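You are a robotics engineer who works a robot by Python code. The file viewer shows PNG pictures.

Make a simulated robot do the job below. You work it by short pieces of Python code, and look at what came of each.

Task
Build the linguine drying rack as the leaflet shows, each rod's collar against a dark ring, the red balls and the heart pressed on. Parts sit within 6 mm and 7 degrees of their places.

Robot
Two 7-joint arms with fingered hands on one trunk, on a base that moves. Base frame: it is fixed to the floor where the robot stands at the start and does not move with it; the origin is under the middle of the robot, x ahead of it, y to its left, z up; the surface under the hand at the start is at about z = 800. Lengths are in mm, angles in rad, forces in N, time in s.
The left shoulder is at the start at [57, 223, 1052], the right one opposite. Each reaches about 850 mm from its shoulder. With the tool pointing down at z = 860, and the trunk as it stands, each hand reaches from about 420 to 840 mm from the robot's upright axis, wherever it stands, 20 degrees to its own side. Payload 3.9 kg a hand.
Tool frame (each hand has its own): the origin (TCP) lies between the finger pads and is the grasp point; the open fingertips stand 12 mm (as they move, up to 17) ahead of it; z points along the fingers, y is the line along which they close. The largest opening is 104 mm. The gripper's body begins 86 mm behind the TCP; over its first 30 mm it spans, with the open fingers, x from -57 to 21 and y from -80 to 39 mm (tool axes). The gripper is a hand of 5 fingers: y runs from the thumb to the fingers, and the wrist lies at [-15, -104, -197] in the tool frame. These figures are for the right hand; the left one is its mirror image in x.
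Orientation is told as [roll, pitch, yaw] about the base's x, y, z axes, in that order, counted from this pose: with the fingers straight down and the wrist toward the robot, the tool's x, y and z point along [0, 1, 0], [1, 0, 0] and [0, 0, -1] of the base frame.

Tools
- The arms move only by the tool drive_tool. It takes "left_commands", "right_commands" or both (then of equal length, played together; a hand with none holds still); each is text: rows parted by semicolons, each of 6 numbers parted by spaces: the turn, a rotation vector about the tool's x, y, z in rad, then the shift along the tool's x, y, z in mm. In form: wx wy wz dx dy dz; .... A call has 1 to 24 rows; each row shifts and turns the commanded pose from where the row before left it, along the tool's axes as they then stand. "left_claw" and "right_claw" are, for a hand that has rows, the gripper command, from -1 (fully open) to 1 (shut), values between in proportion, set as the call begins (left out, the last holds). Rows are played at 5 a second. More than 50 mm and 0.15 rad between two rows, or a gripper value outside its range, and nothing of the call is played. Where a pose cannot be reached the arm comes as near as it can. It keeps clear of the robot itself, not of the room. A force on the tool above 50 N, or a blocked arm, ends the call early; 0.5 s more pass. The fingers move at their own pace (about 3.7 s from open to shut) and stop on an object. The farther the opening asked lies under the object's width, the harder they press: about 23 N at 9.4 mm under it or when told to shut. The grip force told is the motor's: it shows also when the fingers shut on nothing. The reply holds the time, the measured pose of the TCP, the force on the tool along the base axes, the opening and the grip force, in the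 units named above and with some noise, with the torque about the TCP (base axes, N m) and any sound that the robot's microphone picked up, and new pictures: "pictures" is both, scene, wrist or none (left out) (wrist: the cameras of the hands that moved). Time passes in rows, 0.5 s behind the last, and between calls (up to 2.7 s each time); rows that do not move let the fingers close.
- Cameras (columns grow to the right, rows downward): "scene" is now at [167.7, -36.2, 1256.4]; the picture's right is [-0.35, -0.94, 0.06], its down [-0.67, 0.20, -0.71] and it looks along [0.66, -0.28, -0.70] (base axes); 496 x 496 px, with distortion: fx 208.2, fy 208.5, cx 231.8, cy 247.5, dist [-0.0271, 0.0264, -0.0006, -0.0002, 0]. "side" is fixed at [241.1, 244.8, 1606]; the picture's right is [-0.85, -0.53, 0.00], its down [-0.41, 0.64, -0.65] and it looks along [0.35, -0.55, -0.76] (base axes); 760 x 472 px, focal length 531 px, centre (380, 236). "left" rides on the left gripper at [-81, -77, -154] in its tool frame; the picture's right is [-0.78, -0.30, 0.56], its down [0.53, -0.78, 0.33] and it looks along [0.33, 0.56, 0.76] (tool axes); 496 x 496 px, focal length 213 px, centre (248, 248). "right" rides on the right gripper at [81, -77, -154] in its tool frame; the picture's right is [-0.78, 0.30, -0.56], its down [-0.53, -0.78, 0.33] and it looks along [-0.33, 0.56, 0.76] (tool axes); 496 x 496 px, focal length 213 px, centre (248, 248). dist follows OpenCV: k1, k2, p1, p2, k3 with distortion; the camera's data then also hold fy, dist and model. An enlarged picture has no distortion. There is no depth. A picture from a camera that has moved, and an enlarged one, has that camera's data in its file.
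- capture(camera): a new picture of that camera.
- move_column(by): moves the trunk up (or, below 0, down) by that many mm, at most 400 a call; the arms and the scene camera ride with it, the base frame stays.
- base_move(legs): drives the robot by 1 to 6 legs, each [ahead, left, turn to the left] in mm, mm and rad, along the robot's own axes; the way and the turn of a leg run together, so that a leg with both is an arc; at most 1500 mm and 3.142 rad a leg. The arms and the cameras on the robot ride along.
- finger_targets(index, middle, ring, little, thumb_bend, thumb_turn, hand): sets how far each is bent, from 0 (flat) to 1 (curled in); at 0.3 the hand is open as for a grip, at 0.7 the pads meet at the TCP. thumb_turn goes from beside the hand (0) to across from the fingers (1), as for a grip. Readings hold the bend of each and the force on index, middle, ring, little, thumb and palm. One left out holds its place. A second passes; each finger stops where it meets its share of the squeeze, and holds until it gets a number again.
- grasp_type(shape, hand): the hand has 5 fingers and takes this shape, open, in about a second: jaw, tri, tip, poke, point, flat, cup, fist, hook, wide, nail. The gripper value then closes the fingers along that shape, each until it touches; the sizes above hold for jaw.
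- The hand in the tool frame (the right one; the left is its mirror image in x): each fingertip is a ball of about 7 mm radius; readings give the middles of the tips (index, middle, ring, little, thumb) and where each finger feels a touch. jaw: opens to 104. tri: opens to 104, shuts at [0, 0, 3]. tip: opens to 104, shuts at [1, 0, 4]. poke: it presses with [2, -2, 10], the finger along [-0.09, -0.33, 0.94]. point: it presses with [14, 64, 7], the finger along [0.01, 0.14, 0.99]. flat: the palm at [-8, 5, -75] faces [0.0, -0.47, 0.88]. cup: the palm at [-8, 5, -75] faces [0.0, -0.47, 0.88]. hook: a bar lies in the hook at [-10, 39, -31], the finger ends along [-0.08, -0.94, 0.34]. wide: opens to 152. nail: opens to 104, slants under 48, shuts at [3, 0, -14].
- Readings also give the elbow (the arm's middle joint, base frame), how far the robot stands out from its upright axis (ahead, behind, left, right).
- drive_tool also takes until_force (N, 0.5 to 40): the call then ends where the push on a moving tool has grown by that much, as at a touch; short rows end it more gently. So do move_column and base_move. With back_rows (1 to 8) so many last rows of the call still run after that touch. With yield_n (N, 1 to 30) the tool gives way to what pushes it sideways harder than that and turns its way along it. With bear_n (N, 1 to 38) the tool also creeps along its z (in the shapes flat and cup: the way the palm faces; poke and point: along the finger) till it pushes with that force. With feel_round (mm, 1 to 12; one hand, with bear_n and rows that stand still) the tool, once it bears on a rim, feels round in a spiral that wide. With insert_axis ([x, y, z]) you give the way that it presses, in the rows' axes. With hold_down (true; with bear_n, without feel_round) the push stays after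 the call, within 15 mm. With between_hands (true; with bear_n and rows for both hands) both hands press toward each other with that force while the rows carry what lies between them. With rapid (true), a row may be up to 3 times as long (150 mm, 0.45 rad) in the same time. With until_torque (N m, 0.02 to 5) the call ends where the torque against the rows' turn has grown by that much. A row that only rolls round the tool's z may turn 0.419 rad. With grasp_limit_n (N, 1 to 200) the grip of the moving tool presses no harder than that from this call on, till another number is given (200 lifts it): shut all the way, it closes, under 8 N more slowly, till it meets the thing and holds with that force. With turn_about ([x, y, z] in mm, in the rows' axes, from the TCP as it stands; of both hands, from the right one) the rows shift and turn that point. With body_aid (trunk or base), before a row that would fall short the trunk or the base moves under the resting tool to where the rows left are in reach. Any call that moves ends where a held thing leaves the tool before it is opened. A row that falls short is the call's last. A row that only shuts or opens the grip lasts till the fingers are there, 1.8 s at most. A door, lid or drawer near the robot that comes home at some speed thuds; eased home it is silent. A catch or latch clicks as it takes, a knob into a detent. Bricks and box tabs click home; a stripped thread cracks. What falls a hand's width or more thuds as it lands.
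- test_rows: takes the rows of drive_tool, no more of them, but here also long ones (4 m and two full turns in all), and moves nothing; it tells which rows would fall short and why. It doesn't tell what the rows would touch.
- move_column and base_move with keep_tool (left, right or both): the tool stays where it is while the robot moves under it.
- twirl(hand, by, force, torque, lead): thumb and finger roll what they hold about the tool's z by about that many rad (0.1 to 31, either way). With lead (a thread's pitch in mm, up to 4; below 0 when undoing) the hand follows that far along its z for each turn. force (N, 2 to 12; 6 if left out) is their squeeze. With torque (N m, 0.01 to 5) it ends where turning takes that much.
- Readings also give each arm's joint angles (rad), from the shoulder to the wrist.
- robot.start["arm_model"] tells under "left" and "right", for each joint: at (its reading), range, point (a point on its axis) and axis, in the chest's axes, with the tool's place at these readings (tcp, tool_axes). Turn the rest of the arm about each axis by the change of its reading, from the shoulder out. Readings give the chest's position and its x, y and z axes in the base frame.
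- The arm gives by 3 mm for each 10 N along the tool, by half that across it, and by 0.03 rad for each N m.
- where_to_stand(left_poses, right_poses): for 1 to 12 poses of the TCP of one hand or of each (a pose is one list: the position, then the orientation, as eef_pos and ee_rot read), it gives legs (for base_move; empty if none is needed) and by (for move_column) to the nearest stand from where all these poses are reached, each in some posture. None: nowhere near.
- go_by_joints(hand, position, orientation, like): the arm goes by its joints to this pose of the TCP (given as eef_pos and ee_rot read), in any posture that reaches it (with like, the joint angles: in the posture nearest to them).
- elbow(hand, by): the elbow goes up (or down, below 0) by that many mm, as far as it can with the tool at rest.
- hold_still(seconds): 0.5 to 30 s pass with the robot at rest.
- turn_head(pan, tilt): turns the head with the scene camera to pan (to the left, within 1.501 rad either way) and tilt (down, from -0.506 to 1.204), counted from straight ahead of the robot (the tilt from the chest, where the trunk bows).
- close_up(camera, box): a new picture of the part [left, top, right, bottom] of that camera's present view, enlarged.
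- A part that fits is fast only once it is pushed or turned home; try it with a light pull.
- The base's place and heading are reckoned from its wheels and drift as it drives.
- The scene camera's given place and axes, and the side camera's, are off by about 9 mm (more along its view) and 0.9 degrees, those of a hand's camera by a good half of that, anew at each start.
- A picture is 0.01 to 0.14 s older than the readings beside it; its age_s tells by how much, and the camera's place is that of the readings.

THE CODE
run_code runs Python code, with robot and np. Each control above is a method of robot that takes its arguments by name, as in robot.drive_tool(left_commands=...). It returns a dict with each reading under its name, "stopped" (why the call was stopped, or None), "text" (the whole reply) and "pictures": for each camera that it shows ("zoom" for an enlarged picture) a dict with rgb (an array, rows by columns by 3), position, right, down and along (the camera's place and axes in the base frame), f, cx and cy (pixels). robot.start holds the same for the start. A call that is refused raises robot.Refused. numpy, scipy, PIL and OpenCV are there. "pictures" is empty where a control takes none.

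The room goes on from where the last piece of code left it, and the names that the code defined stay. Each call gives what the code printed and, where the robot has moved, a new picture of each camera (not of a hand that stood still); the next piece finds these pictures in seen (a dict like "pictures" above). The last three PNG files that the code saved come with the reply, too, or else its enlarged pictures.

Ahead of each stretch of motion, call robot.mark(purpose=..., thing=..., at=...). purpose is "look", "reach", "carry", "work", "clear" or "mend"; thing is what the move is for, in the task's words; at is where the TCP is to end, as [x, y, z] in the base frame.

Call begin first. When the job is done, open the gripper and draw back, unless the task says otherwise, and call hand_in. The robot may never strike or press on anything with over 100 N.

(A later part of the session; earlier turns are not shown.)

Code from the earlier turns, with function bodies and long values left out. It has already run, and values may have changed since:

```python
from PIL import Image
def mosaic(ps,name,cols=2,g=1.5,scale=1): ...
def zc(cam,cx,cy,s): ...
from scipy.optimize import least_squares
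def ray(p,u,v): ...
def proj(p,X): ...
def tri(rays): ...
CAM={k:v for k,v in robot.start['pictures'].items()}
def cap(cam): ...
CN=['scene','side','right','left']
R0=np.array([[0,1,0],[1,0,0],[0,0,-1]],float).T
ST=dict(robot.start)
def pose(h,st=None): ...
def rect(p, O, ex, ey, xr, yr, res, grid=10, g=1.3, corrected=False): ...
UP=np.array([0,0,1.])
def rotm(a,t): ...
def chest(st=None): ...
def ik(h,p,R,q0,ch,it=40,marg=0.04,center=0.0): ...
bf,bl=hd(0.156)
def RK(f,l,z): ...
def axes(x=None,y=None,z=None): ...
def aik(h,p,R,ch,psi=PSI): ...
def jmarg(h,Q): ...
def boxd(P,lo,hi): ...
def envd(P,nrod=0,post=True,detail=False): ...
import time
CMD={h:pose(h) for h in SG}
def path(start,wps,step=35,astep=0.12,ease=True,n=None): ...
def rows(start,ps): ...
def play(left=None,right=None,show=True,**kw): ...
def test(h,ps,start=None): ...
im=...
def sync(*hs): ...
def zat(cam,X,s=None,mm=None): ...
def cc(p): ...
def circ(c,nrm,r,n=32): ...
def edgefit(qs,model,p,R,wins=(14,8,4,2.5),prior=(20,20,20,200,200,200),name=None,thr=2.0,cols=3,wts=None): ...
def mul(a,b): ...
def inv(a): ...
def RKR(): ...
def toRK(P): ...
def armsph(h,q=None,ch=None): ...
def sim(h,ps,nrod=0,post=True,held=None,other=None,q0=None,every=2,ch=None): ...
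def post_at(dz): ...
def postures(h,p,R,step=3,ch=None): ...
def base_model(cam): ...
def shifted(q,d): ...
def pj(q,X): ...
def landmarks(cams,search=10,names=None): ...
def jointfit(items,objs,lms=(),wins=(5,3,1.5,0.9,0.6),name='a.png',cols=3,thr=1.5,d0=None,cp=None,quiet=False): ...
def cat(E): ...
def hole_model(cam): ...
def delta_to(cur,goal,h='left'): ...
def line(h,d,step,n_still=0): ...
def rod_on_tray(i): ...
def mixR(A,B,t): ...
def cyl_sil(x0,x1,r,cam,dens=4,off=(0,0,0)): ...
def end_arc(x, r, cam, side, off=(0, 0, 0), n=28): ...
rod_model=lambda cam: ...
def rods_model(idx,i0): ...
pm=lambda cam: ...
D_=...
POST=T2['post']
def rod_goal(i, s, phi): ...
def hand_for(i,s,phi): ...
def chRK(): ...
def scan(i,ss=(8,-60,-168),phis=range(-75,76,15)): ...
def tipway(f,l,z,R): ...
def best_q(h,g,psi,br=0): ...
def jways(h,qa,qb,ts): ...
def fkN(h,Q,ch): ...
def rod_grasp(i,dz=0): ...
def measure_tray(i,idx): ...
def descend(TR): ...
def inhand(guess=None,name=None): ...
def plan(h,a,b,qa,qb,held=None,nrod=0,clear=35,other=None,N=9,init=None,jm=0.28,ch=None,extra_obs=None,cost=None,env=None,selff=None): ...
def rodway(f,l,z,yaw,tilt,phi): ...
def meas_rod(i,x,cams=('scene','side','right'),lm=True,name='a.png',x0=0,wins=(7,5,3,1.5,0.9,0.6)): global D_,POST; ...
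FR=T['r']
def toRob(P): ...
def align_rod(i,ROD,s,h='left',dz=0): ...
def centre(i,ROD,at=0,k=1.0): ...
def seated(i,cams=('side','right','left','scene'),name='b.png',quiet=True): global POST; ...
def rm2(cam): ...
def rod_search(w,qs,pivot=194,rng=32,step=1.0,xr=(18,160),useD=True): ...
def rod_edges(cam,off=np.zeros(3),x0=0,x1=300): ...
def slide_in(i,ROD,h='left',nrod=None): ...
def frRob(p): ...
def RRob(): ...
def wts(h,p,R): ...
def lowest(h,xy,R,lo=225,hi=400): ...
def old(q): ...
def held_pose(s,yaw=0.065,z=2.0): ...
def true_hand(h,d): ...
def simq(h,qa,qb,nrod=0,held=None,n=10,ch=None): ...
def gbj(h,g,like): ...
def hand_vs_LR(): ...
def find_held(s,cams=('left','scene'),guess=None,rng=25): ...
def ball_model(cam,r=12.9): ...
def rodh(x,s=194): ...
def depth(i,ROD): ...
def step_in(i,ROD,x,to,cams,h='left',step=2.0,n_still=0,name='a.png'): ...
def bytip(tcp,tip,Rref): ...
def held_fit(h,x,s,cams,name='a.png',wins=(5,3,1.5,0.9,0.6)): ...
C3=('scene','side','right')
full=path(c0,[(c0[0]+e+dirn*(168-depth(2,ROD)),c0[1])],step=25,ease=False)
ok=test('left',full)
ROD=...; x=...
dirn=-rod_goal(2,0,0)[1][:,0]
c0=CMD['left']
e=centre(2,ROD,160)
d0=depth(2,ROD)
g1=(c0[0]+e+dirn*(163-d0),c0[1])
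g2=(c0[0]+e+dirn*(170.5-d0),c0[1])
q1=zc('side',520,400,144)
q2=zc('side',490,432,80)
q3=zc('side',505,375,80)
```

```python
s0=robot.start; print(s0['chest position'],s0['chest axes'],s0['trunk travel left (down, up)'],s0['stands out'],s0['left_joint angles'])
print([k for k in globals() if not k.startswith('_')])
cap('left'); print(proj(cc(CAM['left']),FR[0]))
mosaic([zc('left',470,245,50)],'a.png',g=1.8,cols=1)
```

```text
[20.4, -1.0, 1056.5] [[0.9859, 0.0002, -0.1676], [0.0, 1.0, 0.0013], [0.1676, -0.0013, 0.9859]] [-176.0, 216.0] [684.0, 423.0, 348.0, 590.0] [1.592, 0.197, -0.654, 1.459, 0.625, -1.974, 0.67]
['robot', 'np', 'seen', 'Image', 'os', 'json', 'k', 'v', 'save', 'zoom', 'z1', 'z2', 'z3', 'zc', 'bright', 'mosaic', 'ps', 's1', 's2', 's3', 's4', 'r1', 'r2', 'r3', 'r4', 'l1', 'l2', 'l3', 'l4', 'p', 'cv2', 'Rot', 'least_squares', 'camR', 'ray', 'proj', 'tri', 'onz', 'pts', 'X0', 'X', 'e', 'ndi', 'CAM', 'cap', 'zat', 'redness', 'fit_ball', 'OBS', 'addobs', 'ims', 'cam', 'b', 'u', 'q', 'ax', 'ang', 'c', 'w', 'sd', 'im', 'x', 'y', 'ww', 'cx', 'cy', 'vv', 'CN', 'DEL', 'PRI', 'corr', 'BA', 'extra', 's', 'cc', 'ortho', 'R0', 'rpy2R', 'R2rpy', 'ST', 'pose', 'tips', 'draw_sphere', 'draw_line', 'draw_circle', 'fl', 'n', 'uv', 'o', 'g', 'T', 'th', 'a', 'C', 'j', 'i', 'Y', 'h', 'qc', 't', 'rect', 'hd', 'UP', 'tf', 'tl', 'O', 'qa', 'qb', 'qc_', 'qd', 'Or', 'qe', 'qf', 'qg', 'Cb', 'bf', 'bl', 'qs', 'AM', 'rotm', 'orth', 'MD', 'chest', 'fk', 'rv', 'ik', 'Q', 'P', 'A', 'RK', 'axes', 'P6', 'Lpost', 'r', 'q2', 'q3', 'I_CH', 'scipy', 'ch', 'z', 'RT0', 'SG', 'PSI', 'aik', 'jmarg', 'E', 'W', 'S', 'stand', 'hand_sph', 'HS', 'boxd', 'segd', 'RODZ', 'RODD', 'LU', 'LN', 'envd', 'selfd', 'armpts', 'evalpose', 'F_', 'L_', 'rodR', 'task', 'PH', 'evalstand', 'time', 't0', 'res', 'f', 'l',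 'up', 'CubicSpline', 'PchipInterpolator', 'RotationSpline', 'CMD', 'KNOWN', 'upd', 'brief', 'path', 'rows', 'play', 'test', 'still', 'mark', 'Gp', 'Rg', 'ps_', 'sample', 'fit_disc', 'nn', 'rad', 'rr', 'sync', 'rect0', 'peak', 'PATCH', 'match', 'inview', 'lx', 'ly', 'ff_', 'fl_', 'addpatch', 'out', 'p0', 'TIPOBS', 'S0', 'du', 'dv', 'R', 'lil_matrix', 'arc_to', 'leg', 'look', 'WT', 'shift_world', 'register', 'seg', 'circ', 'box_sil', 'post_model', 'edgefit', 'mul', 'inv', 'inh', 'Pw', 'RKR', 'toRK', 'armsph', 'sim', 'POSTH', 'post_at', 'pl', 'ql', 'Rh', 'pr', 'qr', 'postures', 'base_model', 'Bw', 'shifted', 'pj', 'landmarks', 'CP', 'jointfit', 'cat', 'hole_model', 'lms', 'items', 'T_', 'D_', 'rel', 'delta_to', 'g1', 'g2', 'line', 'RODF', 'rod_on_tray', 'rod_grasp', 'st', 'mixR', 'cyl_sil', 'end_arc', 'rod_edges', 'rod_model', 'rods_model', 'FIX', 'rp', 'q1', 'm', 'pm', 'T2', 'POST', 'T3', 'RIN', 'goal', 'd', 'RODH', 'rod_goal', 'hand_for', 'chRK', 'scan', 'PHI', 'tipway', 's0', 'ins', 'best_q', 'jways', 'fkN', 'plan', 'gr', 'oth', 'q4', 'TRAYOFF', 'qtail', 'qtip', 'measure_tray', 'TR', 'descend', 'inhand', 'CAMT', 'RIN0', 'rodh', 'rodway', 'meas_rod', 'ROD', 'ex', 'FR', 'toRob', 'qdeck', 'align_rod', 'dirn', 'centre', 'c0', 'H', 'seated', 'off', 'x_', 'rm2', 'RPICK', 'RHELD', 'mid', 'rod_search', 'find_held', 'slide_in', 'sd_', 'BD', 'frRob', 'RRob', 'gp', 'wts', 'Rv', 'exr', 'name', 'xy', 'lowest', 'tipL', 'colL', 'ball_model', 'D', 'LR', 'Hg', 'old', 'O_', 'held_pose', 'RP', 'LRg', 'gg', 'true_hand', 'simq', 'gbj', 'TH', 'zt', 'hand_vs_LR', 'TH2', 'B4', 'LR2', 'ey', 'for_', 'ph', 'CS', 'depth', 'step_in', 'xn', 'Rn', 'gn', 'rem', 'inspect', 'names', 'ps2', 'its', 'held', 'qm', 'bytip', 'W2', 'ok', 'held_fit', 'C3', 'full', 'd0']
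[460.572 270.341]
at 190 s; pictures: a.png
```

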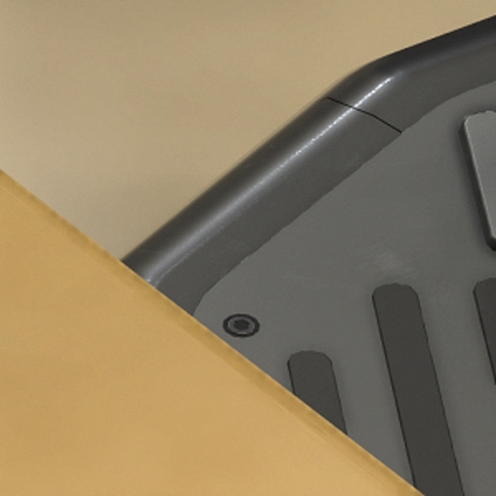

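```python
ql=zc('left',470,245,50); q3=zc('side',505,375,80)
for c in CN: cap(c)
lms=landmarks(('left','side')); print([(m[0]['cam'],m[1]) for m in lms])
T,D=jointfit([(zat(c,POST[0]+UP*200,mm=200),{'post':pm}) for c in ('left','side')],{'post':POST+((2,2,.5,2,2,6),)},lms,d0=D_,name=None)
for use in (0,1):
    X,e=tri([ray(shifted(cc(ql),D['left']*use),241,326.3),ray(shifted(cc(q3),D['side']*use),551,39.5)]); print(toRob(X),e)
    X,e=tri([ray(shifted(cc(ql),D['left']*use),402,132),ray(shifted(cc(q3),D['side']*use),720,48)]); print(toRob(X),e)
q1=zc('side',520,400,144)
im=rect(q1,frRob([0,0,245]),-RRob()[:,1],RRob()[:,0],(-300,300),(-150,320),0.6,grid=50,g=1.8); Image.fromarray(im).save('a.png')
```

```text
[('left', 'pE'), ('left', 'floor5'), ('side', 'pA'), ('side', 'pB'), ('side', 'pC'), ('side', 'pD'), ('side', 'pE'), ('side', 'pF'), ('side', 'pG'), ('side', 'pH'), ('side', 'floor2'), ('side', 'floor5')]
post [-0.11  0.22 -0.12  0.34 -0.44 -2.66] sd [0.32 0.39 0.27 1.34 0.89 2.41]
{'left': [-1.0, -0.4, -0.4, 6.1, -5.3, -2.9], 'side': [0.2, 0.8, -0.7, 0.7, 0.1, 0.2]}
Traceback (most recent call last):
  File "code110", line 6, in <module>
    X,e=tri([ray(shifted(cc(ql),D['left']*use),241,326.3),ray(shifted(cc(q3),D['side']*use),551,39.5)]); print(toRob(X),e)
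                         ~~^^^^
  File "code20", line 6, in cc
    q=dict(p); pos,R=corr(p['cam'],np.array(p['position'],float),camR(p))
                          ~^^^^^^^
KeyError: 'cam'
at 190 s; pictures: 1935_zoom.png, 1936_zoom.png, 1937_zoom.png
```

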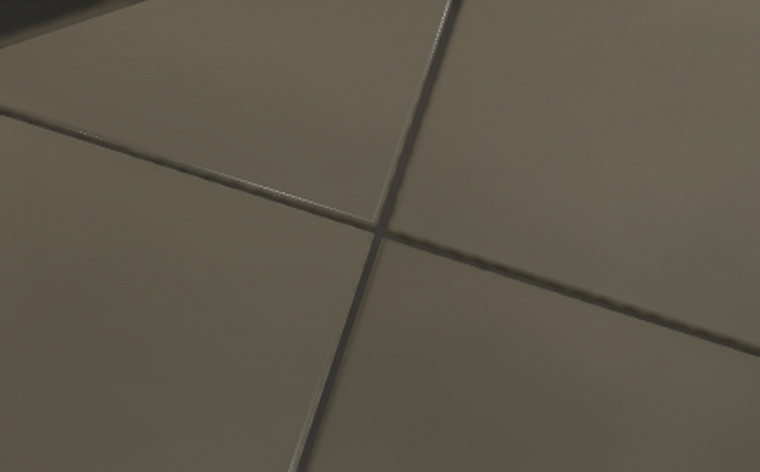

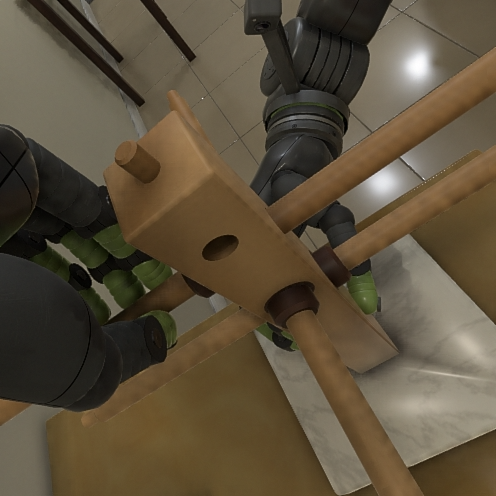

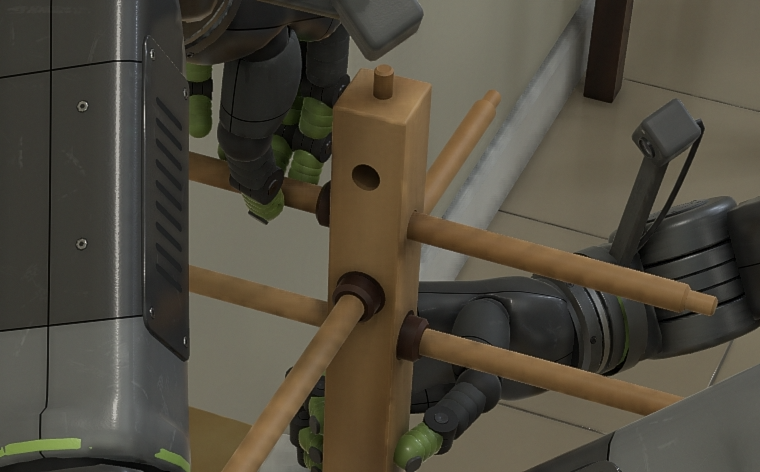

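```python
def zk(cam,u,v,s): q=zc(cam,u,v,s); q['cam']=cam; return q
ql['cam']='left'; q3['cam']='side'
for use in (0,1):
    X,e=tri([ray(shifted(cc(ql),D['left']*use),241,326.3),ray(shifted(cc(q3),D['side']*use),551,39.5)]); print(toRob(X),e)
    X,e=tri([ray(shifted(cc(ql),D['left']*use),402,132),ray(shifted(cc(q3),D['side']*use),720,48)]); print(toRob(X),e)
q1=zk('side',520,400,144)
im=rect(q1,frRob([0,0,245]),-RRob()[:,1],RRob()[:,0],(-300,300),(-150,320),0.6,grid=50,g=1.8); Image.fromarray(im).save('a.png')
```

```text
[ 183.699 -113.097  265.382] [2.548 2.548]
[ 137.883 -179.743  263.585] [3.005 3.005]
[ 187.342 -124.062  251.596] [0.158 0.158]
[ 140.894 -191.292  250.603] [0.36 0.36]
at 190 s; pictures: a.png
```

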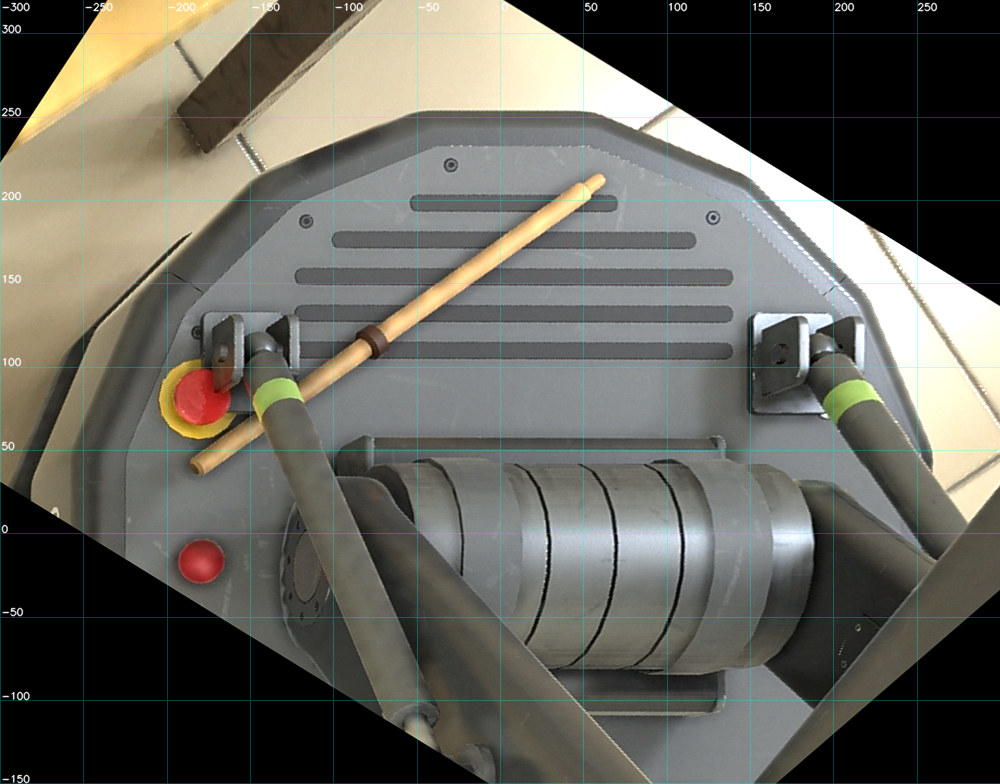

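```python
print(R0)
t0=time.time()
for yaw in (0,45,135,180,225,270,315):
    o=[]
    for lean in (0,0.3,0.6,0.9):
        R=rotm([1,0,0],-lean)@rotm([0,0,1],np.radians(yaw))@R0
        o.append([wts('left',[-20,190,z],R) for z in (267,)])
    print(yaw,o,round(time.time()-t0))
```

```text
[[ 0.  1.  0.]
 [ 1.  0.  0.]
 [ 0.  0. -1.]]
0 [[([], -300.0)], [([[-75.0, -75.0, 0.0]], -300.0)], [([[-225.0, 0.0, 0.0]], -300.0)], [([[-300.0, 75.0, 0.0]], -300.0)]] 1
45 [[([[0.0, -75.0, 0.0]], -300.0)], [([[0.0, -75.0, 0.0]], -300.0)], [([[-75.0, -75.0, 0.0]], -300.0)], [([[-150.0, -75.0, 0.0]], -300.0)]] 2
135 [[([[-75.0, 0.0, 0.0]], -300.0)], [([[0.0, -75.0, 0.0]], -300.0)], [([[0.0, -75.0, 0.0]], -300.0)], [([[-75.0, -75.0, 0.0]], -300.0)]] 3
180 [[([[-75.0, 0.0, 0.0]], -300.0)], [([[-75.0, 0.0, 0.0]], -300.0)], [([[0.0, -75.0, 0.0]], -300.0)], [([[-150.0, 150.0, 0.0], [0.0, 0.0, -0.262]], -300.0)]] 4
225 [[([[-75.0, 0.0, 0.0]], -300.0)], [([[-75.0, 0.0, 0.0]], -300.0)], [([[0.0, -75.0, 0.0]], -300.0)], [([[-300.0, 225.0, 0.0], [0.0, 0.0, -0.524]], -300.0)]] 5
270 [[([[0.0, -75.0, 0.0]], -300.0)], [([[-225.0, 0.0, 0.0]], -300.0)], [([[-225.0, 0.0, 0.0]], -300.0)], [(None, None)]] 6
315 [[([], -300.0)], [([[-75.0, 0.0, 0.0]], -300.0)], [([[-225.0, 0.0, 0.0]], -300.0)], [([[-300.0, 150.0, 0.0], [0.0, 0.0, -0.262]], -300.0)]] 7
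at 190 s; pictures: scene, side
```

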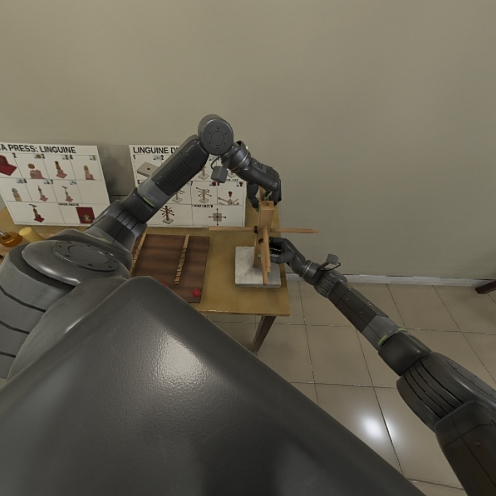

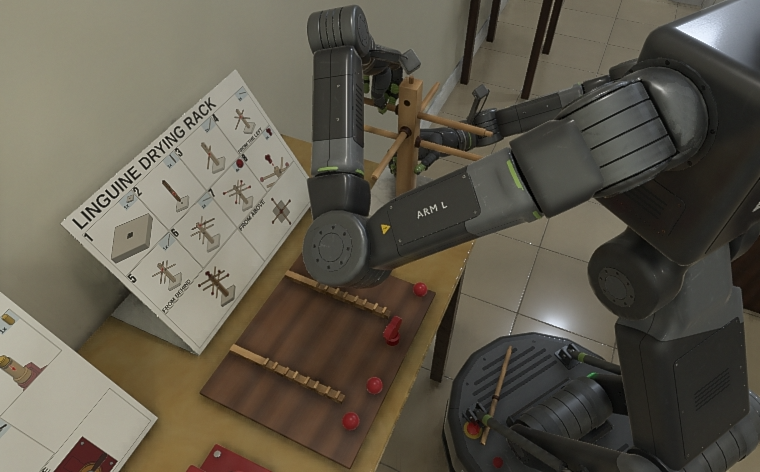

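```python
for yaw in (0,-20,-40,-60,-80,170,190,210):
    o=[]
    for tx,ty in ((0,0),(0.15,0),(-0.15,0),(0,0.2),(0,-0.2),(0,0.4)):
        R=rotm([0,0,1],np.radians(yaw))@R0@rotm([1,0,0],tx)@rotm([0,1,0],ty)
        o.append(lowest('left',[-20,188],R,250,314))
    print('ball',yaw,o)
ex=RRob().T@FR[1][:,0]; ex[2]=0; ex/=np.linalg.norm(ex); tipR=np.array([209,-52,0.])
for h,sg in (('right',-1),('right',1),('left',1),('left',-1)):
  for s in (110,140,172,198):
    o=[]
    for tx in (0,-0.25,-0.5):
        R=axes(x=sg*ex,z=-UP)@rotm([1,0,0],tx); o.append(lowest(h,(tipR+ex*s)[:2],R,250,314))
    print(h,sg,s,o)
```

```text
ball 0 [(265.0, -300.0), (266.0, -300.0), (299.0, -300.0), (270.0, -300.0), (272.0, -300.0), None]
ball -20 [(265.0, -300.0), (266.0, -300.0), (292.0, -300.0), (286.0, -300.0), (267.0, -300.0), None]
ball -40 [(265.0, -300.0), (288.0, -300.0), (281.0, -300.0), (311.0, -300.0), (267.0, -300.0), None]
ball -60 [(265.0, -300.0), None, (268.0, -300.0), None, (267.0, -300.0), None]
ball -80 [None, None, (266.0, -300.0), None, None, None]
ball 170 [None, None, None, None, None, (268.0, -300.0)]
ball 190 [None, None, None, None, None, None]
ball 210 [None, None, None, None, None, None]
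right -1 110 [None, None, None]
right -1 140 [None, None, None]
right -1 172 [None, None, None]
right -1 198 [None, None, None]
right 1 110 [(265.0, -300.0), (273.0, -300.0), (314, -300.0)]
right 1 140 [(265.0, -300.0), (285.0, -300.0), None]
right 1 172 [(274.0, -300.0), (301.0, -300.0), None]
right 1 198 [(290.0, -300.0), None, None]
left 1 110 [(266.0, -300.0), None, None]
left 1 140 [(265.0, -300.0), None, None]
left 1 172 [(265.0, -300.0), (302.0, -300.0), None]
left 1 198 [(265.0, -300.0), (297.0, -300.0), None]
left -1 110 [(265.0, -300.0), (277.0, -300.0), None]
left -1 140 [(265.0, -300.0), (268.0, -300.0), (312.0, -300.0)]
left -1 172 [(265.0, -300.0), (268.0, -300.0), (303.0, -300.0)]
left -1 198 [(265.0, -300.0), (268.0, -300.0), (298.0, -300.0)]
at 190 s; pictures: scene, side
```

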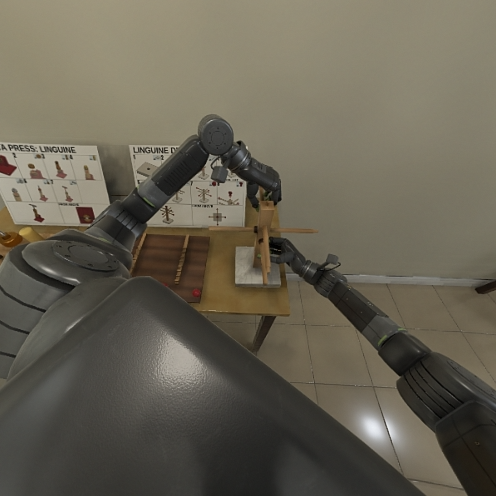

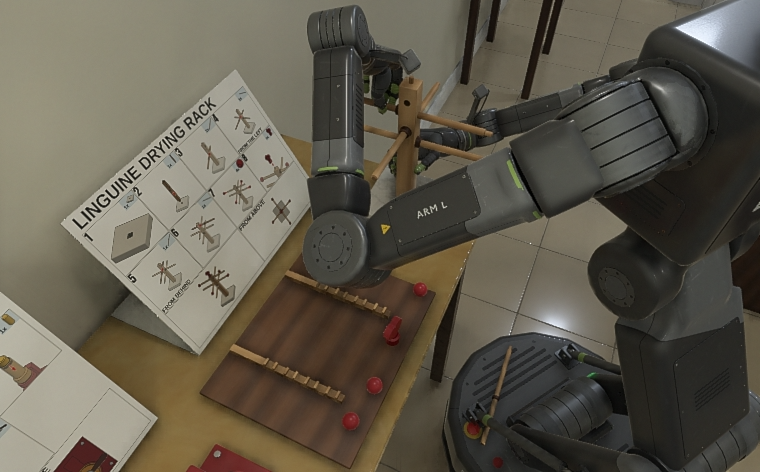

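```python
WP=[]
for xy in ((-150,420),(50,420),(250,420),(450,420),(600,250),(500,50),(250,600)):
    o=lowest('left',xy,R0,50,562); print(xy,o)
    if o: WP.append(np.r_[xy,o[0]]+R0@[15,-104,-197])
WP=np.array(WP); s=least_squares(lambda v:np.linalg.norm(WP-v[:3],axis=1)-v[3],[100,223,950,629.]); print(s.x,s.fun)
s=least_squares(lambda v:np.linalg.norm(WP-[v[0],223,v[1]],axis=1)-629,[100,950]); print(s.x,s.fun)
```

```text
(-150, 420) (436.0, -300.0)
(50, 420) (284.0, -300.0)
(250, 420) (254.0, -300.0)
(450, 420) (315.0, -300.0)
(600, 250) (376.0, -300.0)
(500, 50) (318.0, -300.0)
(250, 600) (392.0, -300.0)
[115.835 220.036 916.097 513.388] [-0.425  0.774 -0.13  -1.061  0.676 -0.156  0.322]
[ 125.324 1062.589] [-17.954  15.474  18.621   0.913 -13.482   1.938 -13.876]
at 190 s; pictures: scene, side
```

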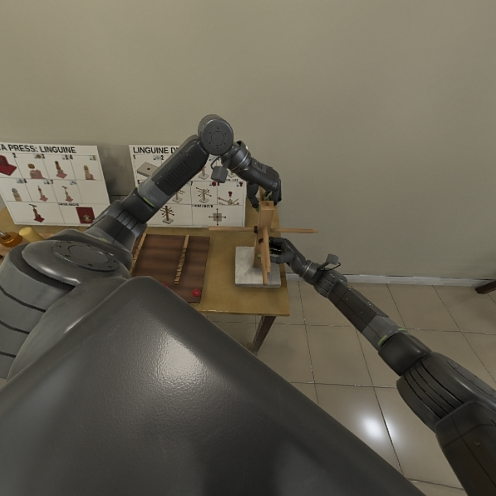

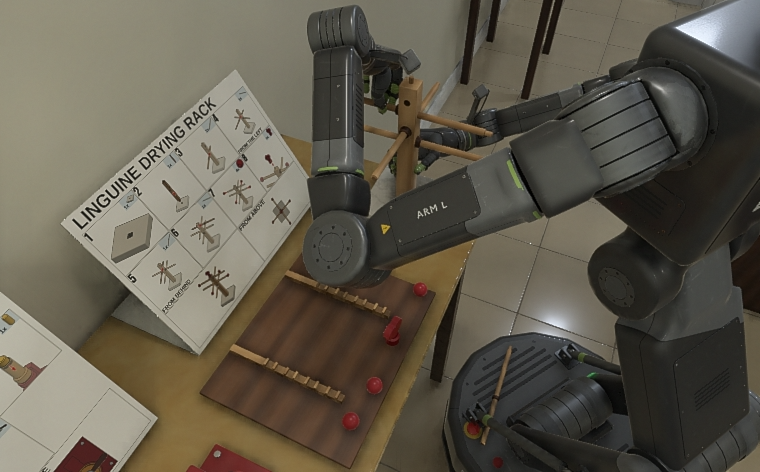

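```python
def deckpose(s,sg,z,tx=0,ty=0): return frRob(np.r_[(tipR+ex*s)[:2],z]),RRob()@axes(x=sg*ex,z=-UP)@rotm([1,0,0],tx)@rotm([0,1,0],ty)
sync('right')
for s,z in ((130,266),(100,266),(130,300),(60,300)):
    print(s,z); test('right',[deckpose(s,-1,z)])
for s in (40,80,130):
    print(s,[(z,wts('right',np.r_[(tipR+ex*s)[:2],z],axes(x=-ex,z=-UP))) for z in (266,300,340,380,420)])
```

```text
130 266
right hand would fall short: row 1 (row 1: the arm is stretched; short by 670.0 mm and 2.95 rad; the last pose is in reach with the trunk moved by -300.0 mm; with body_aid the robot looks for a place from which the rows are in reach)
100 266
right hand would fall short: row 1 (row 1: the arm is stretched; short by 671.0 mm and 2.967 rad; the last pose is in reach with the trunk moved by -300.0 mm; with body_aid the robot looks for a place from which the rows are in reach)
130 300
right hand would fall short: row 1 (row 1: the arm is stretched; short by 639.0 mm and 2.95 rad; the last pose is in reach with the trunk moved by -300.0 mm; with body_aid the robot looks for a place from which the rows are in reach)
60 300
right hand would fall short: row 1 (row 1: the arm would meet the robot's body; short by 640.0 mm and 2.95 rad; the last pose is in reach with the trunk moved by -300.0 mm; with body_aid the robot looks for a place from which the rows are in reach)
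40 [(266, ([[0.0, 75.0, 0.0], [0.0, 0.0, 0.262]], -300.0)), (300, ([[0.0, 75.0, 0.0]], -300.0)), (340, ([], -300.0)), (380, ([], -300.0)), (420, ([], -300.0))]
80 [(266, ([[0.0, 75.0, 0.0], [0.0, 0.0, 0.262]], -300.0)), (300, ([[0.0, 75.0, 0.0]], -300.0)), (340, ([], -300.0)), (380, ([], -300.0)), (420, ([], -300.0))]
130 [(266, ([[-75.0, 225.0, 0.0]], -300.0)), (300, ([[0.0, 75.0, 0.0]], -300.0)), (340, ([[0.0, 75.0, 0.0]], -300.0)), (380, ([], -300.0)), (420, ([], -300.0))]
at 190 s; pictures: scene, side
```

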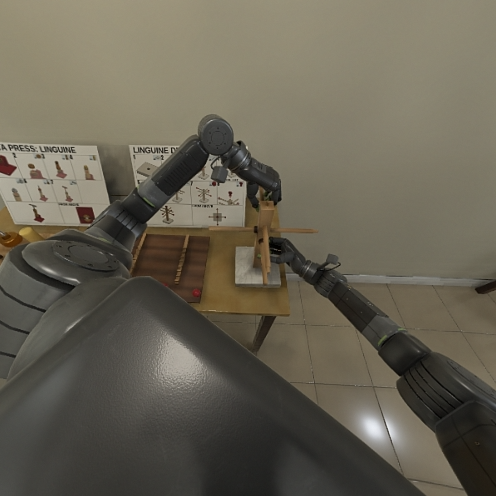

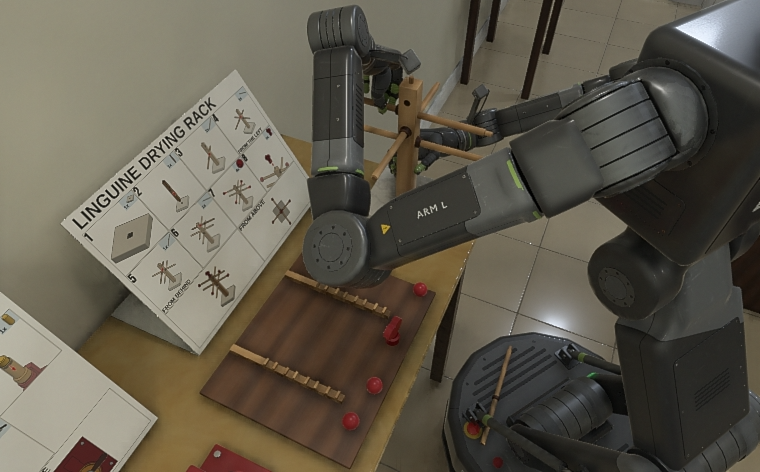

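```python
def chest_at(by):
    b=np.interp(-by,[0,100,195,300,365],[0.004,0.02,0.168,0.39,0.53]); return frRob([-27+282*np.sin(b),0,1252+by]),RRob()@rotm([0,1,0],b)
CHD=chest_at(-300)
def postures2(h,g,ch,psis=range(-60,181,20)):
    a=aik(h,*g,ch,np.radians(list(psis)))
    if a is None: print('out of reach'); return
    Q,E,W,S=a; print('wrist',toRob(W).round(),'RK',toRK(W).round())
    for k,p_ in enumerate(psis): print(p_,Q[0,k].round(2),'%.2f'%jmarg(h,Q[0,k]),'|',Q[1,k,4:].round(2),'%.2f'%jmarg(h,Q[1,k]),'rob',toRob(E[k]).round(0),'RK',toRK(E[k]).round(0))
postures2('right',deckpose(128,-1,265),CHD,range(-180,181,20))
def ballpose(yaw,z,xy=(-20,188)): return frRob([*xy,z]),RRob()@rotm([0,0,1],np.radians(yaw))@R0
postures2('left',ballpose(-45,266),CHD,range(-180,181,30))
def inreach(h,g):
    t=robot.test_rows(**{h+'_commands':rows(CMD[h],[g])})['text']; return 'the last pose is in reach with the trunk' in t or 'every row' in t or 'another posture' in t
print([(z,inreach('right',deckpose(128,-1,z))) for z in (265,264,263,262,260,256)])
```

```text
wrist [212. 125. 462.] RK [-201.   44.  462.]
-180 [ 1.02 -0.83  2.71  0.79  3.01 -0.8  -2.66] -0.43 | [-0.13  0.8   0.48] -0.43 rob [234.  13. 743.] RK [-247.  -60.  743.]
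-160 [ 0.9  -0.93  2.3   0.79 -2.82 -0.81 -2.85] -0.53 | [0.32 0.81 0.29] -0.53 rob [204.  32. 751.] RK [-261.  -28.  751.]
-140 [ 0.7  -0.99  1.81  0.79 -2.39 -0.88 -3.01] -0.59 | [0.75 0.88 0.13] -0.59 rob [170.  41. 750.] RK [-283.   -0.  750.]
-120 [ 0.46 -0.99  1.28  0.79 -2.01 -0.99 -3.12] -0.59 | [1.13 0.99 0.03] -0.59 rob [135.  40. 743.] RK [-312.   19.  743.]
-100 [ 0.27 -0.93  0.8   0.79 -1.67 -1.13  3.12] -0.52 | [ 1.47  1.13 -0.02] -0.52 rob [104.  30. 729.] RK [-344.   28.  729.]
-80 [ 0.16 -0.82  0.39  0.79 -1.35 -1.27  3.13] -0.42 | [ 1.79  1.27 -0.01] -0.42 rob [ 80.  11. 710.] RK [-374.   26.  710.]
-60 [ 0.12 -0.69  0.04  0.79 -1.05 -1.4  -3.1 ] -0.29 | [2.1  1.4  0.04] -0.29 rob [ 67. -14. 689.] RK [-399.   13.  689.]
-40 [ 0.14 -0.57 -0.27  0.79 -0.74 -1.5  -3.01] -0.16 | [2.41 1.5  0.13] -0.16 rob [ 65. -43. 668.] RK [-417.   -9.  668.]
-20 [ 0.2  -0.45 -0.57  0.79 -0.42 -1.58 -2.89] -0.05 | [2.72 1.58 0.25] -0.05 rob [ 76. -71. 649.] RK [-424.  -39.  649.]
0 [ 0.29 -0.35 -0.86  0.79 -0.09 -1.62 -2.76] 0.05 | [3.05 1.62 0.38] -0.18 rob [ 98. -96. 636.] RK [-421.  -72.  636.]
20 [ 0.4  -0.28 -1.15  0.79  0.23 -1.61 -2.62] 0.12 | [-2.91  1.61  0.52] -0.05 rob [ 127. -114.  628.] RK [-407. -103.  628.]
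40 [ 0.53 -0.25 -1.44  0.79  0.55 -1.55 -2.49] 0.15 | [-2.59  1.55  0.65] 0.15 rob [ 162. -124.  628.] RK [-384. -131.  628.]
60 [ 0.66 -0.25 -1.73  0.79  0.87 -1.46 -2.39] 0.15 | [-2.27  1.46  0.75] 0.15 rob [ 196. -123.  636.] RK [-355. -150.  636.]
80 [ 0.79 -0.29 -2.02  0.79  1.18 -1.34 -2.31] 0.11 | [-1.97  1.34  0.83] 0.11 rob [ 228. -113.  650.] RK [-324. -160.  650.]
100 [ 0.9  -0.36 -2.31  0.79  1.49 -1.21 -2.28] 0.04 | [-1.66  1.21  0.86] 0.04 rob [251. -94. 668.] RK [-293. -157.  668.]
120 [ 0.99 -0.46 -2.6   0.79  1.81 -1.07 -2.29] -0.06 | [-1.33  1.07  0.85] -0.06 rob [264. -68. 690.] RK [-268. -144.  690.]
140 [ 1.05 -0.58 -2.9   0.79  2.17 -0.94 -2.36] -0.33 | [-0.97  0.94  0.78] -0.33 rob [266. -40. 711.] RK [-250. -122.  711.]
160 [ 1.06 -0.71  3.07  0.79  2.57 -0.85 -2.49] -0.50 | [-0.57  0.85  0.66] -0.50 rob [255. -11. 729.] RK [-243.  -92.  729.]
180 [ 1.02 -0.83  2.71  0.79  3.01 -0.8  -2.66] -0.43 | [-0.13  0.8   0.48] -0.43 rob [234.  13. 743.] RK [-247.  -60.  743.]
wrist [-83. 272. 463.] RK [-358.  334.  463.]
-180 [-0.06  0.74 -1.49  1.35 -1.65 -0.74  2.03] 0.97 | [ 1.5   0.74 -1.11] 1.00 rob [  6. 429. 707.] RK [-195.  411.  707.]
-150 [ 0.34  0.66 -2.17  1.35 -1.27 -1.07  2.08] 0.40 | [ 1.87  1.07 -1.07] 0.40 rob [ 91. 411. 670.] RK [-137.  348.  670.]
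-120 [ 0.58  0.42 -2.71  1.35 -0.93 -1.37  2.24] -0.14 | [ 2.21  1.37 -0.9 ] -0.14 rob [153. 349. 637.] RK [-121.  262.  637.]
-90 [ 0.64  0.11  3.13  1.35 -0.55 -1.6   2.49] -0.57 | [ 2.59  1.6  -0.65] -0.57 rob [177. 260. 618.] RK [-151.  175.  618.]
-60 [ 0.58 -0.19  2.71  1.35 -0.12 -1.71  2.81] -0.14 | [ 3.02  1.71 -0.33] -0.16 rob [157. 169. 617.] RK [-221.  112.  617.]
-30 [ 0.37 -0.44  2.22  1.35  0.33 -1.68 -3.14] -0.13 | [-2.81  1.68  0.01] -0.04 rob [ 97.  99. 634.] RK [-310.   89.  634.]
0 [ 0.04 -0.55  1.64  1.35  0.73 -1.5  -2.84] -0.15 | [-2.41  1.5   0.3 ] -0.15 rob [ 14.  69. 666.] RK [-395.  112.  666.]
30 [-0.31 -0.48  1.05  1.35  1.09 -1.24 -2.64] -0.08 | [-2.05  1.24  0.51] -0.08 rob [-70.  88. 703.] RK [-453.  175.  703.]
60 [-0.55 -0.26  0.54  1.35  1.44 -0.91 -2.52] 0.14 | [-1.7   0.91  0.62] 0.14 rob [-133.  149.  736.] RK [-469.  262.  736.]
90 [-0.65  0.04  0.11  1.35  1.88 -0.58 -2.56] 0.44 | [-1.27  0.58  0.58] 0.44 rob [-157.  238.  755.] RK [-439.  348.  755.]
120 [-0.62  0.35 -0.32  1.35  2.77 -0.32 -3.1 ] -0.10 | [-0.38  0.32  0.04] 0.53 rob [-137.  329.  756.] RK [-370.  411.  756.]
150 [-0.43  0.61 -0.83  1.35 -2.24 -0.42  2.25] 0.62 | [ 0.9   0.42 -0.89] 0.73 rob [-77. 399. 738.] RK [-280.  435.  738.]
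180 [-0.06  0.74 -1.49  1.35 -1.65 -0.74  2.03] 0.97 | [ 1.5   0.74 -1.11] 1.00 rob [  6. 429. 707.] RK [-195.  411.  707.]
[(265, True), (264, False), (263, False), (262, False), (260, False), (256, False)]
at 190 s; pictures: scene, side
```

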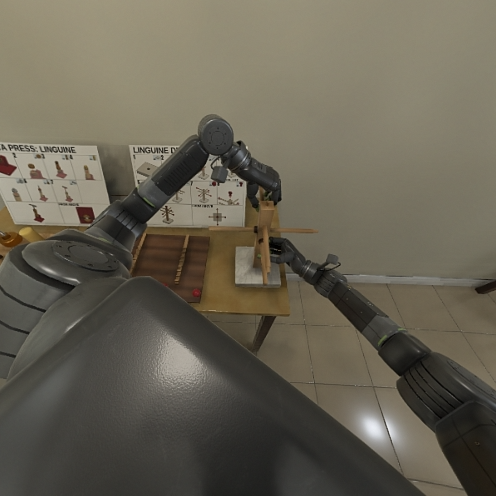

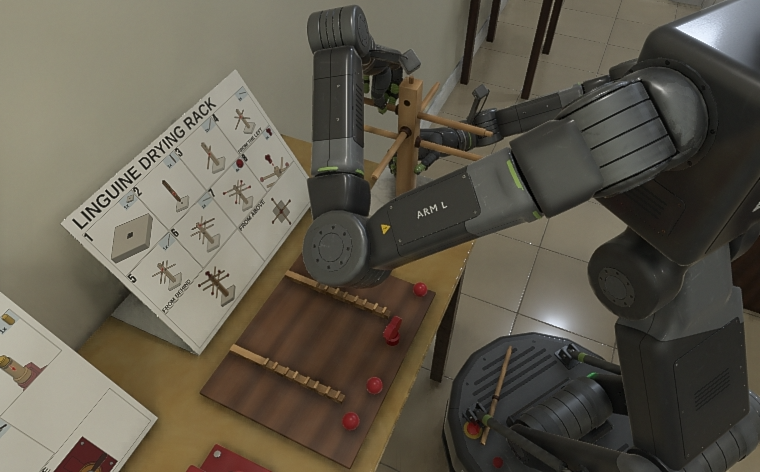

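```python
envd0=envd
def envd(P,nrod=0,post=True,detail=False):
    D=envd0(P,nrod,post,True); D['leg']=boxd(P,(-160,-85,0),(-108,-27,780)); D['table']=np.minimum(D['table'],boxd(P,(-160,-95,690),(378,1400,790)))
    return D if detail else np.min(list(D.values()),0)
sync('left','right'); p,R=CMD['left']
La=(p+UP*16+bf*3,R); Lb=(p+UP*42+bf*22+bl*45,R)
LS=ballpose(-45,720,(-20,310)); postures2('left',LS,chest(),range(40,181,20))
qa=ik('left',*Lb,ST['left_joint angles'],chest())[0]; print(qa)
for br in (0,1):
    qb=best_q('left',LS,110,br); print(qb); simq('left',qa,qb,nrod=3,n=10)
RS=(frRob([230,-90,720]),RRob()@rotm([0,0,1],-0.6)@axes(x=-ex,z=-UP)); postures2('right',RS,chest(),range(0,121,20))
```

```text
wrist [-83. 394. 917.] RK [-289.  434.  917.]
40 [-0.39 -0.46  1.43  1.95  0.84 -1.86 -2.22] -0.05 | [-2.3   1.86  0.92] -0.05 rob [-104.   97.  972.] RK [-476.  202.  972.]
60 [-0.68 -0.37  1.1   1.95  1.05 -1.62 -2.04] 0.03 | [-2.09  1.62  1.1 ] 0.03 rob [-180.  121. 1005.] RK [-524.  265. 1005.]
80 [-0.92 -0.21  0.82  1.95  1.22 -1.35 -1.92] 0.19 | [-1.92  1.35  1.23] 0.19 rob [-239.  169. 1046.] RK [-545.  338. 1046.]
100 [-1.1  -0.    0.59  1.95  1.37 -1.06 -1.83] 0.05 | [-1.77  1.06  1.31] 0.05 rob [-274.  235. 1090.] RK [-537.  412. 1090.]
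120 [-1.23  0.24  0.39  1.95  1.52 -0.76 -1.78] -0.08 | [-1.62  0.76  1.36] -0.08 rob [-281.  310. 1131.] RK [-499.  479. 1131.]
140 [-1.32  0.51  0.21  1.95  1.73 -0.46 -1.81] -0.17 | [-1.41  0.46  1.33] -0.17 rob [-259.  387. 1164.] RK [-437.  529. 1164.]
160 [-1.36  0.78  0.03  1.95  2.29 -0.19 -2.21] -0.21 | [-0.85  0.19  0.93] -0.21 rob [-211.  455. 1185.] RK [-359.  557. 1185.]
180 [-1.32  1.06 -0.22  1.95 -2.17 -0.22  2.42] -0.17 | [ 0.97  0.22 -0.73] -0.17 rob [-142.  507. 1192.] RK [-273.  560. 1192.]
[ 0.638  0.924 -0.192  1.879  1.531 -1.547 -0.473]
[-1.172  0.117  0.489  1.949  1.446 -0.912 -1.8  ]
0.0 [  67.   46. 1085.] [(27, 'post', 11), (38, 'rod3', 7), (78, 'rod2', 6)]
0.1 [  46.   33. 1033.] [(0, 'rod3', 9), (5, 'post', 11), (28, 'rod2', 6)]
0.2 [ 22.  28. 983.] [(-17, 'post', 11), (-6, 'rod3', 13), (-5, 'rod2', 11)]
0.3 [ -4.  32. 935.] [(-22, 'post', 12), (-22, 'rod2', 16), (-13, 'rod1', 13)]
0.4 [-33.  44. 889.] [(-31, 'rod2', 20), (-7, 'post', 12), (3, 'other', 12)]
0.5 [-65.  65. 845.] [(-2, 'base', 10), (18, 'post', 13), (18, 'rod2', 20)]
0.6 [-99.  97. 805.] [(-12, 'table', 10), (0, 'base', 12), (9, 'tray', 15)]
0.7 [-137.  140.  769.] [(-30, 'table', 10), (-10, 'heart', 20), (-9, 'tray', 15)]
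0.8 [-181.  193.  741.] [(-32, 'table', 13), (-8, 'tray', 17), (7, 'heart', 19)]
0.9 [-230.  257.  723.] [(0, 'table', 17), (42, 'tray', 17), (53, 'heart', 17)]
1.0 [-284.  329.  720.] [(54, 'table', 13), (84, 'self', 1), (97, 'tray', 17)]
[-1.172  0.117  0.489  1.949 -1.696  0.912  1.342]
0.0 [  67.   46. 1085.] [(27, 'post', 11), (38, 'rod3', 7), (78, 'rod2', 6)]
0.1 [ 116.   26. 1037.] [(-3, 'rod3', 6), (42, 'rod1', 6), (73, 'post', 16)]
0.2 [159.  32. 996.] [(-3, 'rod3', 11), (8, 'rod1', 6), (45, 'post', 22)]
0.3 [186.  57. 962.] [(17, 'rod2', 22), (33, 'rod1', 11), (40, 'rod3', 16)]
0.4 [191.  93. 937.] [(-31, 'rod2', 22), (37, 'leaf', 8), (58, 'post', 22)]
0.5 [170. 127. 915.] [(22, 'rod2', 22), (49, 'leaf', 8), (76, 'tray', 14)]
0.6 [126. 153. 890.] [(34, 'heart', 21), (40, 'tray', 14), (58, 'rod2', 18)]
0.7 [ 58. 173. 853.] [(0, 'heart', 21), (2, 'tray', 10), (32, 'table', 10)]
0.8 [-32. 200. 802.] [(-23, 'tray', 14), (-17, 'heart', 18), (-16, 'table', 10)]
0.9 [-147.  248.  749.] [(-37, 'table', 8), (-17, 'tray', 13), (2, 'heart', 17)]
1.0 [-284.  329.  720.] [(54, 'table', 13), (84, 'self', 1), (97, 'tray', 17)]
wrist [334. -73. 917.] RK [-214. -188.  917.]
0 [ 0.1  -0.05 -0.43  1.49  0.3  -2.18 -2.63] -0.17 | [-2.84  2.18  0.51] -0.17 rob [  59. -200.  929.] RK [-512. -135.  929.]
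20 [ 0.22  0.14 -0.7   1.49  0.68 -2.06 -2.37] -0.05 | [-2.46  2.06  0.77] -0.05 rob [  95. -258.  938.] RK [-516. -203.  938.]
40 [ 0.4   0.29 -1.01  1.49  1.   -1.88 -2.2 ] 0.13 | [-2.14  1.88  0.94] 0.13 rob [ 141. -303.  963.] RK [-503. -266.  963.]
60 [ 0.62  0.38 -1.35  1.49  1.27 -1.66 -2.09] 0.35 | [-1.87  1.66  1.05] 0.35 rob [ 192. -328. 1002.] RK [-475. -316. 1002.]
80 [ 0.87  0.39 -1.71  1.49  1.52 -1.42 -2.05] 0.59 | [-1.62  1.42  1.09] 0.59 rob [ 242. -331. 1049.] RK [-436. -347. 1049.]
100 [ 1.1   0.32 -2.05  1.49  1.77 -1.17 -2.07] 0.51 | [-1.37  1.17  1.07] 0.51 rob [ 285. -311. 1099.] RK [-390. -355. 1099.]
120 [ 1.29  0.19 -2.37  1.49  2.07 -0.94 -2.16] 0.20 | [-1.07  0.94  0.98] 0.20 rob [ 316. -271. 1146.] RK [-342. -340. 1146.]
at 190 s; pictures: none, as the robot has not moved
```

```python
LS=ballpose(-40,650,(-25,310)); qb=best_q('left',LS,110,0); print(qb)
Lm=(RK(-120,430,960),RKR()@rotm([0,0,1],-0.6)@R0@rotm([1,0,0],0.2)); qm=best_q('left',Lm,50); print(qm)
WL,QL=plan('left',Lb,LS,qa,qb,nrod=3,clear=45,init=[qm]); print(QL[::4].round(2))
pl=path(CMD['left'],[La,Lb]+WL,step=42,astep=0.13); print(len(pl)); sim('left',pl,nrod=3); test('left',pl)
p,R=CMD['right']; Ra=(p-R[:,2]*60,R); Rb=(p-R[:,2]*130-bf*50-UP*5,R)
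pr=path(CMD['right'],[Ra,Rb],step=30); qra=sim('right',pr,nrod=3); test('right',pr)
RS=(frRob([230,-90,690]),RRob()@rotm([0,0,1],-0.5)@axes(x=-ex,z=-UP))
for br in (0,1):
    qrb=best_q('right',RS,65,br); print(qrb); simq('right',qra,qrb,nrod=3)
```

```text
[-1.022  0.082  0.45   1.684  1.486 -0.846 -1.934]
[-0.8    0.264  1.399  2.318  1.279 -1.716 -0.545]
plan cost 25.9, lack of room 2.3, joint margin 0.13, length 906
[[ 0.64  0.92 -0.19  1.88  1.53 -1.55 -0.47]
 [ 0.54  1.09 -0.17  1.9   1.51 -1.7  -0.37]
 [ 0.07  1.28  0.13  2.04  1.45 -1.7  -0.29]
 [-0.53  1.4   0.5   2.17  1.27 -1.67 -0.16]
 [-0.8   1.4   0.56  2.23  1.05 -1.69 -0.05]
 [-0.84  1.37  0.49  2.24  1.02 -1.68  0.04]
 [-0.87  1.23  0.72  2.24  1.41 -1.67  0.03]
 [-0.96  0.08  0.98  2.2   1.26 -1.74 -1.05]
 [-1.02  0.08  0.45  1.69  1.49 -0.85 -1.94]]
29
0 [  49.    1. 1063.] [ 0.66  0.83 -0.3   1.91  1.42 -1.5  -0.4 ] m0.51  [(6, 'rod3', 10), (11, 'post', 11), (50, 'rod2', 6)]
2 [  69.   72. 1082.] [ 0.62  1.01 -0.2   1.88  1.57 -1.55 -0.47] m0.46  [(37, 'post', 11), (54, 'rod3', 7), (77, 'rod2', 6)]
4 [  68.  132. 1060.] [ 0.58  1.14 -0.25  1.9   1.56 -1.62 -0.38] m0.39  [(61, 'rod2', 6), (78, 'post', 11), (83, 'rod3', 12)]
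6 [  52.  203. 1038.] [ 0.35  1.39 -0.21  1.99  1.58 -1.53 -0.3 ] m0.48  [(48, 'rod2', 11), (99, 'self', 0), (129, 'post', 16)]
8 [  30.  269. 1013.] [ 0.12  1.79 -0.32  2.11  1.61 -1.22 -0.2 ] m0.41  [(63, 'rod2', 11), (99, 'self', 0), (159, 'tray', 6)]
10 [ 13. 318. 987.] [ 0.01  1.85 -0.39  2.2   1.37 -1.24  0.01] m0.31  [(77, 'rod2', 16), (99, 'self', 0), (131, 'tray', 6)]
12 [-25. 358. 939.] [-0.13  1.78 -0.46  2.24  1.16 -1.31  0.22] m0.28  [(79, 'tray', 11), (84, 'heart', 6), (99, 'rod2', 20)]
14 [-56. 329. 951.] [-0.04  1.84 -0.5   2.23  1.44 -1.22  0.2 ] m0.28  [(72, 'heart', 6), (88, 'rod2', 16), (95, 'tray', 6)]
16 [-80. 310. 959.] [ 0.12  1.97 -0.72  2.24  1.72 -0.95  0.01] m0.27  [(77, 'heart', 6), (87, 'rod2', 16), (99, 'self', 0)]
18 [-142.  331.  937.] [ 0.29  2.08 -1.19  2.31  1.94 -0.6  -0.38] m0.20  [(50, 'heart', 8), (78, 'tray', 8), (99, 'self', 0)]
20 [-209.  357.  899.] [ 0.46  2.08 -1.67  2.32  2.09 -0.37 -0.83] m0.20  [(40, 'heart', 13), (57, 'tray', 9), (76, 'table', 8)]
22 [-261.  375.  842.] [ 0.92  2.06 -2.32  2.2   2.29 -0.27 -1.38] m0.25  [(46, 'table', 13), (61, 'tray', 13), (72, 'heart', 17)]
24 [-277.  366.  764.] [ 1.05  1.91 -2.53  2.14  2.82 -0.09 -2.05] m0.04 FAIL [(17, 'table', 13), (49, 'tray', 17), (58, 'heart', 17)]
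26 [-286.  344.  686.] [ 0.42  1.21 -2.42  1.82  1.72  0.91 -0.85] m0.15  [(50, 'table', 17), (98, 'tray', 17), (99, 'self', 0)]
28 [-289.  332.  650.] [ 0.25  1.1  -2.26  1.69  1.73  0.95 -0.9 ] m0.31  [(63, 'table', 17), (99, 'self', 0), (110, 'tray', 5)]
every row is in reach
0 [  4. -18. 909.] [ 0.85  0.05 -1.49  0.8  -0.07  0.81  2.46] m0.45  [(-10, 'post', 10), (19, 'base', 13), (47, 'table', 17)]
2 [  0. -72. 909.] [ 0.89  0.1  -1.51  0.72 -0.05  0.93  2.48] m0.37  [(28, 'base', 9), (43, 'post', 10), (51, 'table', 13)]
4 [ -28. -117.  906.] [ 0.89  0.22 -1.52  0.79 -0.03  0.98  2.48] m0.44  [(55, 'base', 8), (59, 'table', 9), (74, 'rod2', 11)]
6 [ -48. -134.  904.] [ 0.88  0.29 -1.53  0.86 -0.02  0.99  2.46] m0.51  [(65, 'table', 9), (66, 'base', 8), (78, 'rod2', 11)]
every row is in reach
[ 0.666  0.332 -1.474  1.372  1.284 -1.588 -2.204]
0.0 [ -48. -134.  904.] [(65, 'table', 9), (66, 'base', 8), (78, 'rod2', 11)]
0.1 [ -12. -144.  872.] [(61, 'table', 8), (65, 'base', 10), (94, 'rod2', 11)]
0.2 [  10. -162.  832.] [(48, 'table', 10), (74, 'base', 10), (99, 'self', 0)]
0.3 [  13. -185.  785.] [(66, 'table', 6), (97, 'base', 6), (99, 'self', 0)]
0.4 [  -6. -205.  738.] [(57, 'table', 22), (86, 'leg', 22), (97, 'base', 22)]
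0.5 [ -45. -218.  699.] [(33, 'table', 22), (62, 'leg', 22), (99, 'self', 0)]
0.6 [ -96. -220.  672.] [(54, 'table', 22), (79, 'leg', 22), (99, 'self', 0)]
0.7 [-151. -212.  659.] [(44, 'table', 16), (59, 'leg', 16), (99, 'self', 0)]
0.8 [-205. -196.  659.] [(27, 'table', 17), (40, 'leg', 17), (99, 'self', 0)]
0.9 [-256. -171.  669.] [(39, 'table', 19), (59, 'leg', 19), (99, 'self', 0)]
1.0 [-307. -143.  691.] [(60, 'table', 20), (86, 'leg', 19), (99, 'self', 0)]
[ 0.666  0.332 -1.474  1.372 -1.858  1.588  0.937]
0.0 [ -48. -134.  904.] [(65, 'table', 9), (66, 'base', 8), (78, 'rod2', 11)]
0.1 [ -90. -102.  879.] [(29, 'base', 8), (35, 'table', 9), (73, 'leg', 9)]
0.2 [-132.  -79.  853.] [(14, 'table', 9), (24, 'base', 12), (37, 'leg', 9)]
0.3 [-173.  -66.  826.] [(-3, 'table', 9), (17, 'leg', 9), (28, 'base', 13)]
0.4 [-210.  -62.  800.] [(-9, 'table', 9), (1, 'leg', 9), (55, 'base', 17)]
0.5 [-243.  -65.  774.] [(0, 'table', 13), (13, 'leg', 13), (78, 'base', 17)]
0.6 [-269.  -74.  751.] [(16, 'table', 17), (34, 'leg', 17), (99, 'self', 0)]
0.7 [-288.  -88.  730.] [(31, 'table', 19), (54, 'leg', 17), (99, 'self', 0)]
0.8 [-301. -105.  713.] [(43, 'table', 19), (64, 'leg', 19), (99, 'self', 0)]
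0.9 [-307. -124.  700.] [(56, 'table', 19), (75, 'leg', 19), (99, 'self', 0)]
1.0 [-307. -143.  691.] [(60, 'table', 20), (86, 'leg', 19), (99, 'self', 0)]
at 190 s; pictures: scene, side
```

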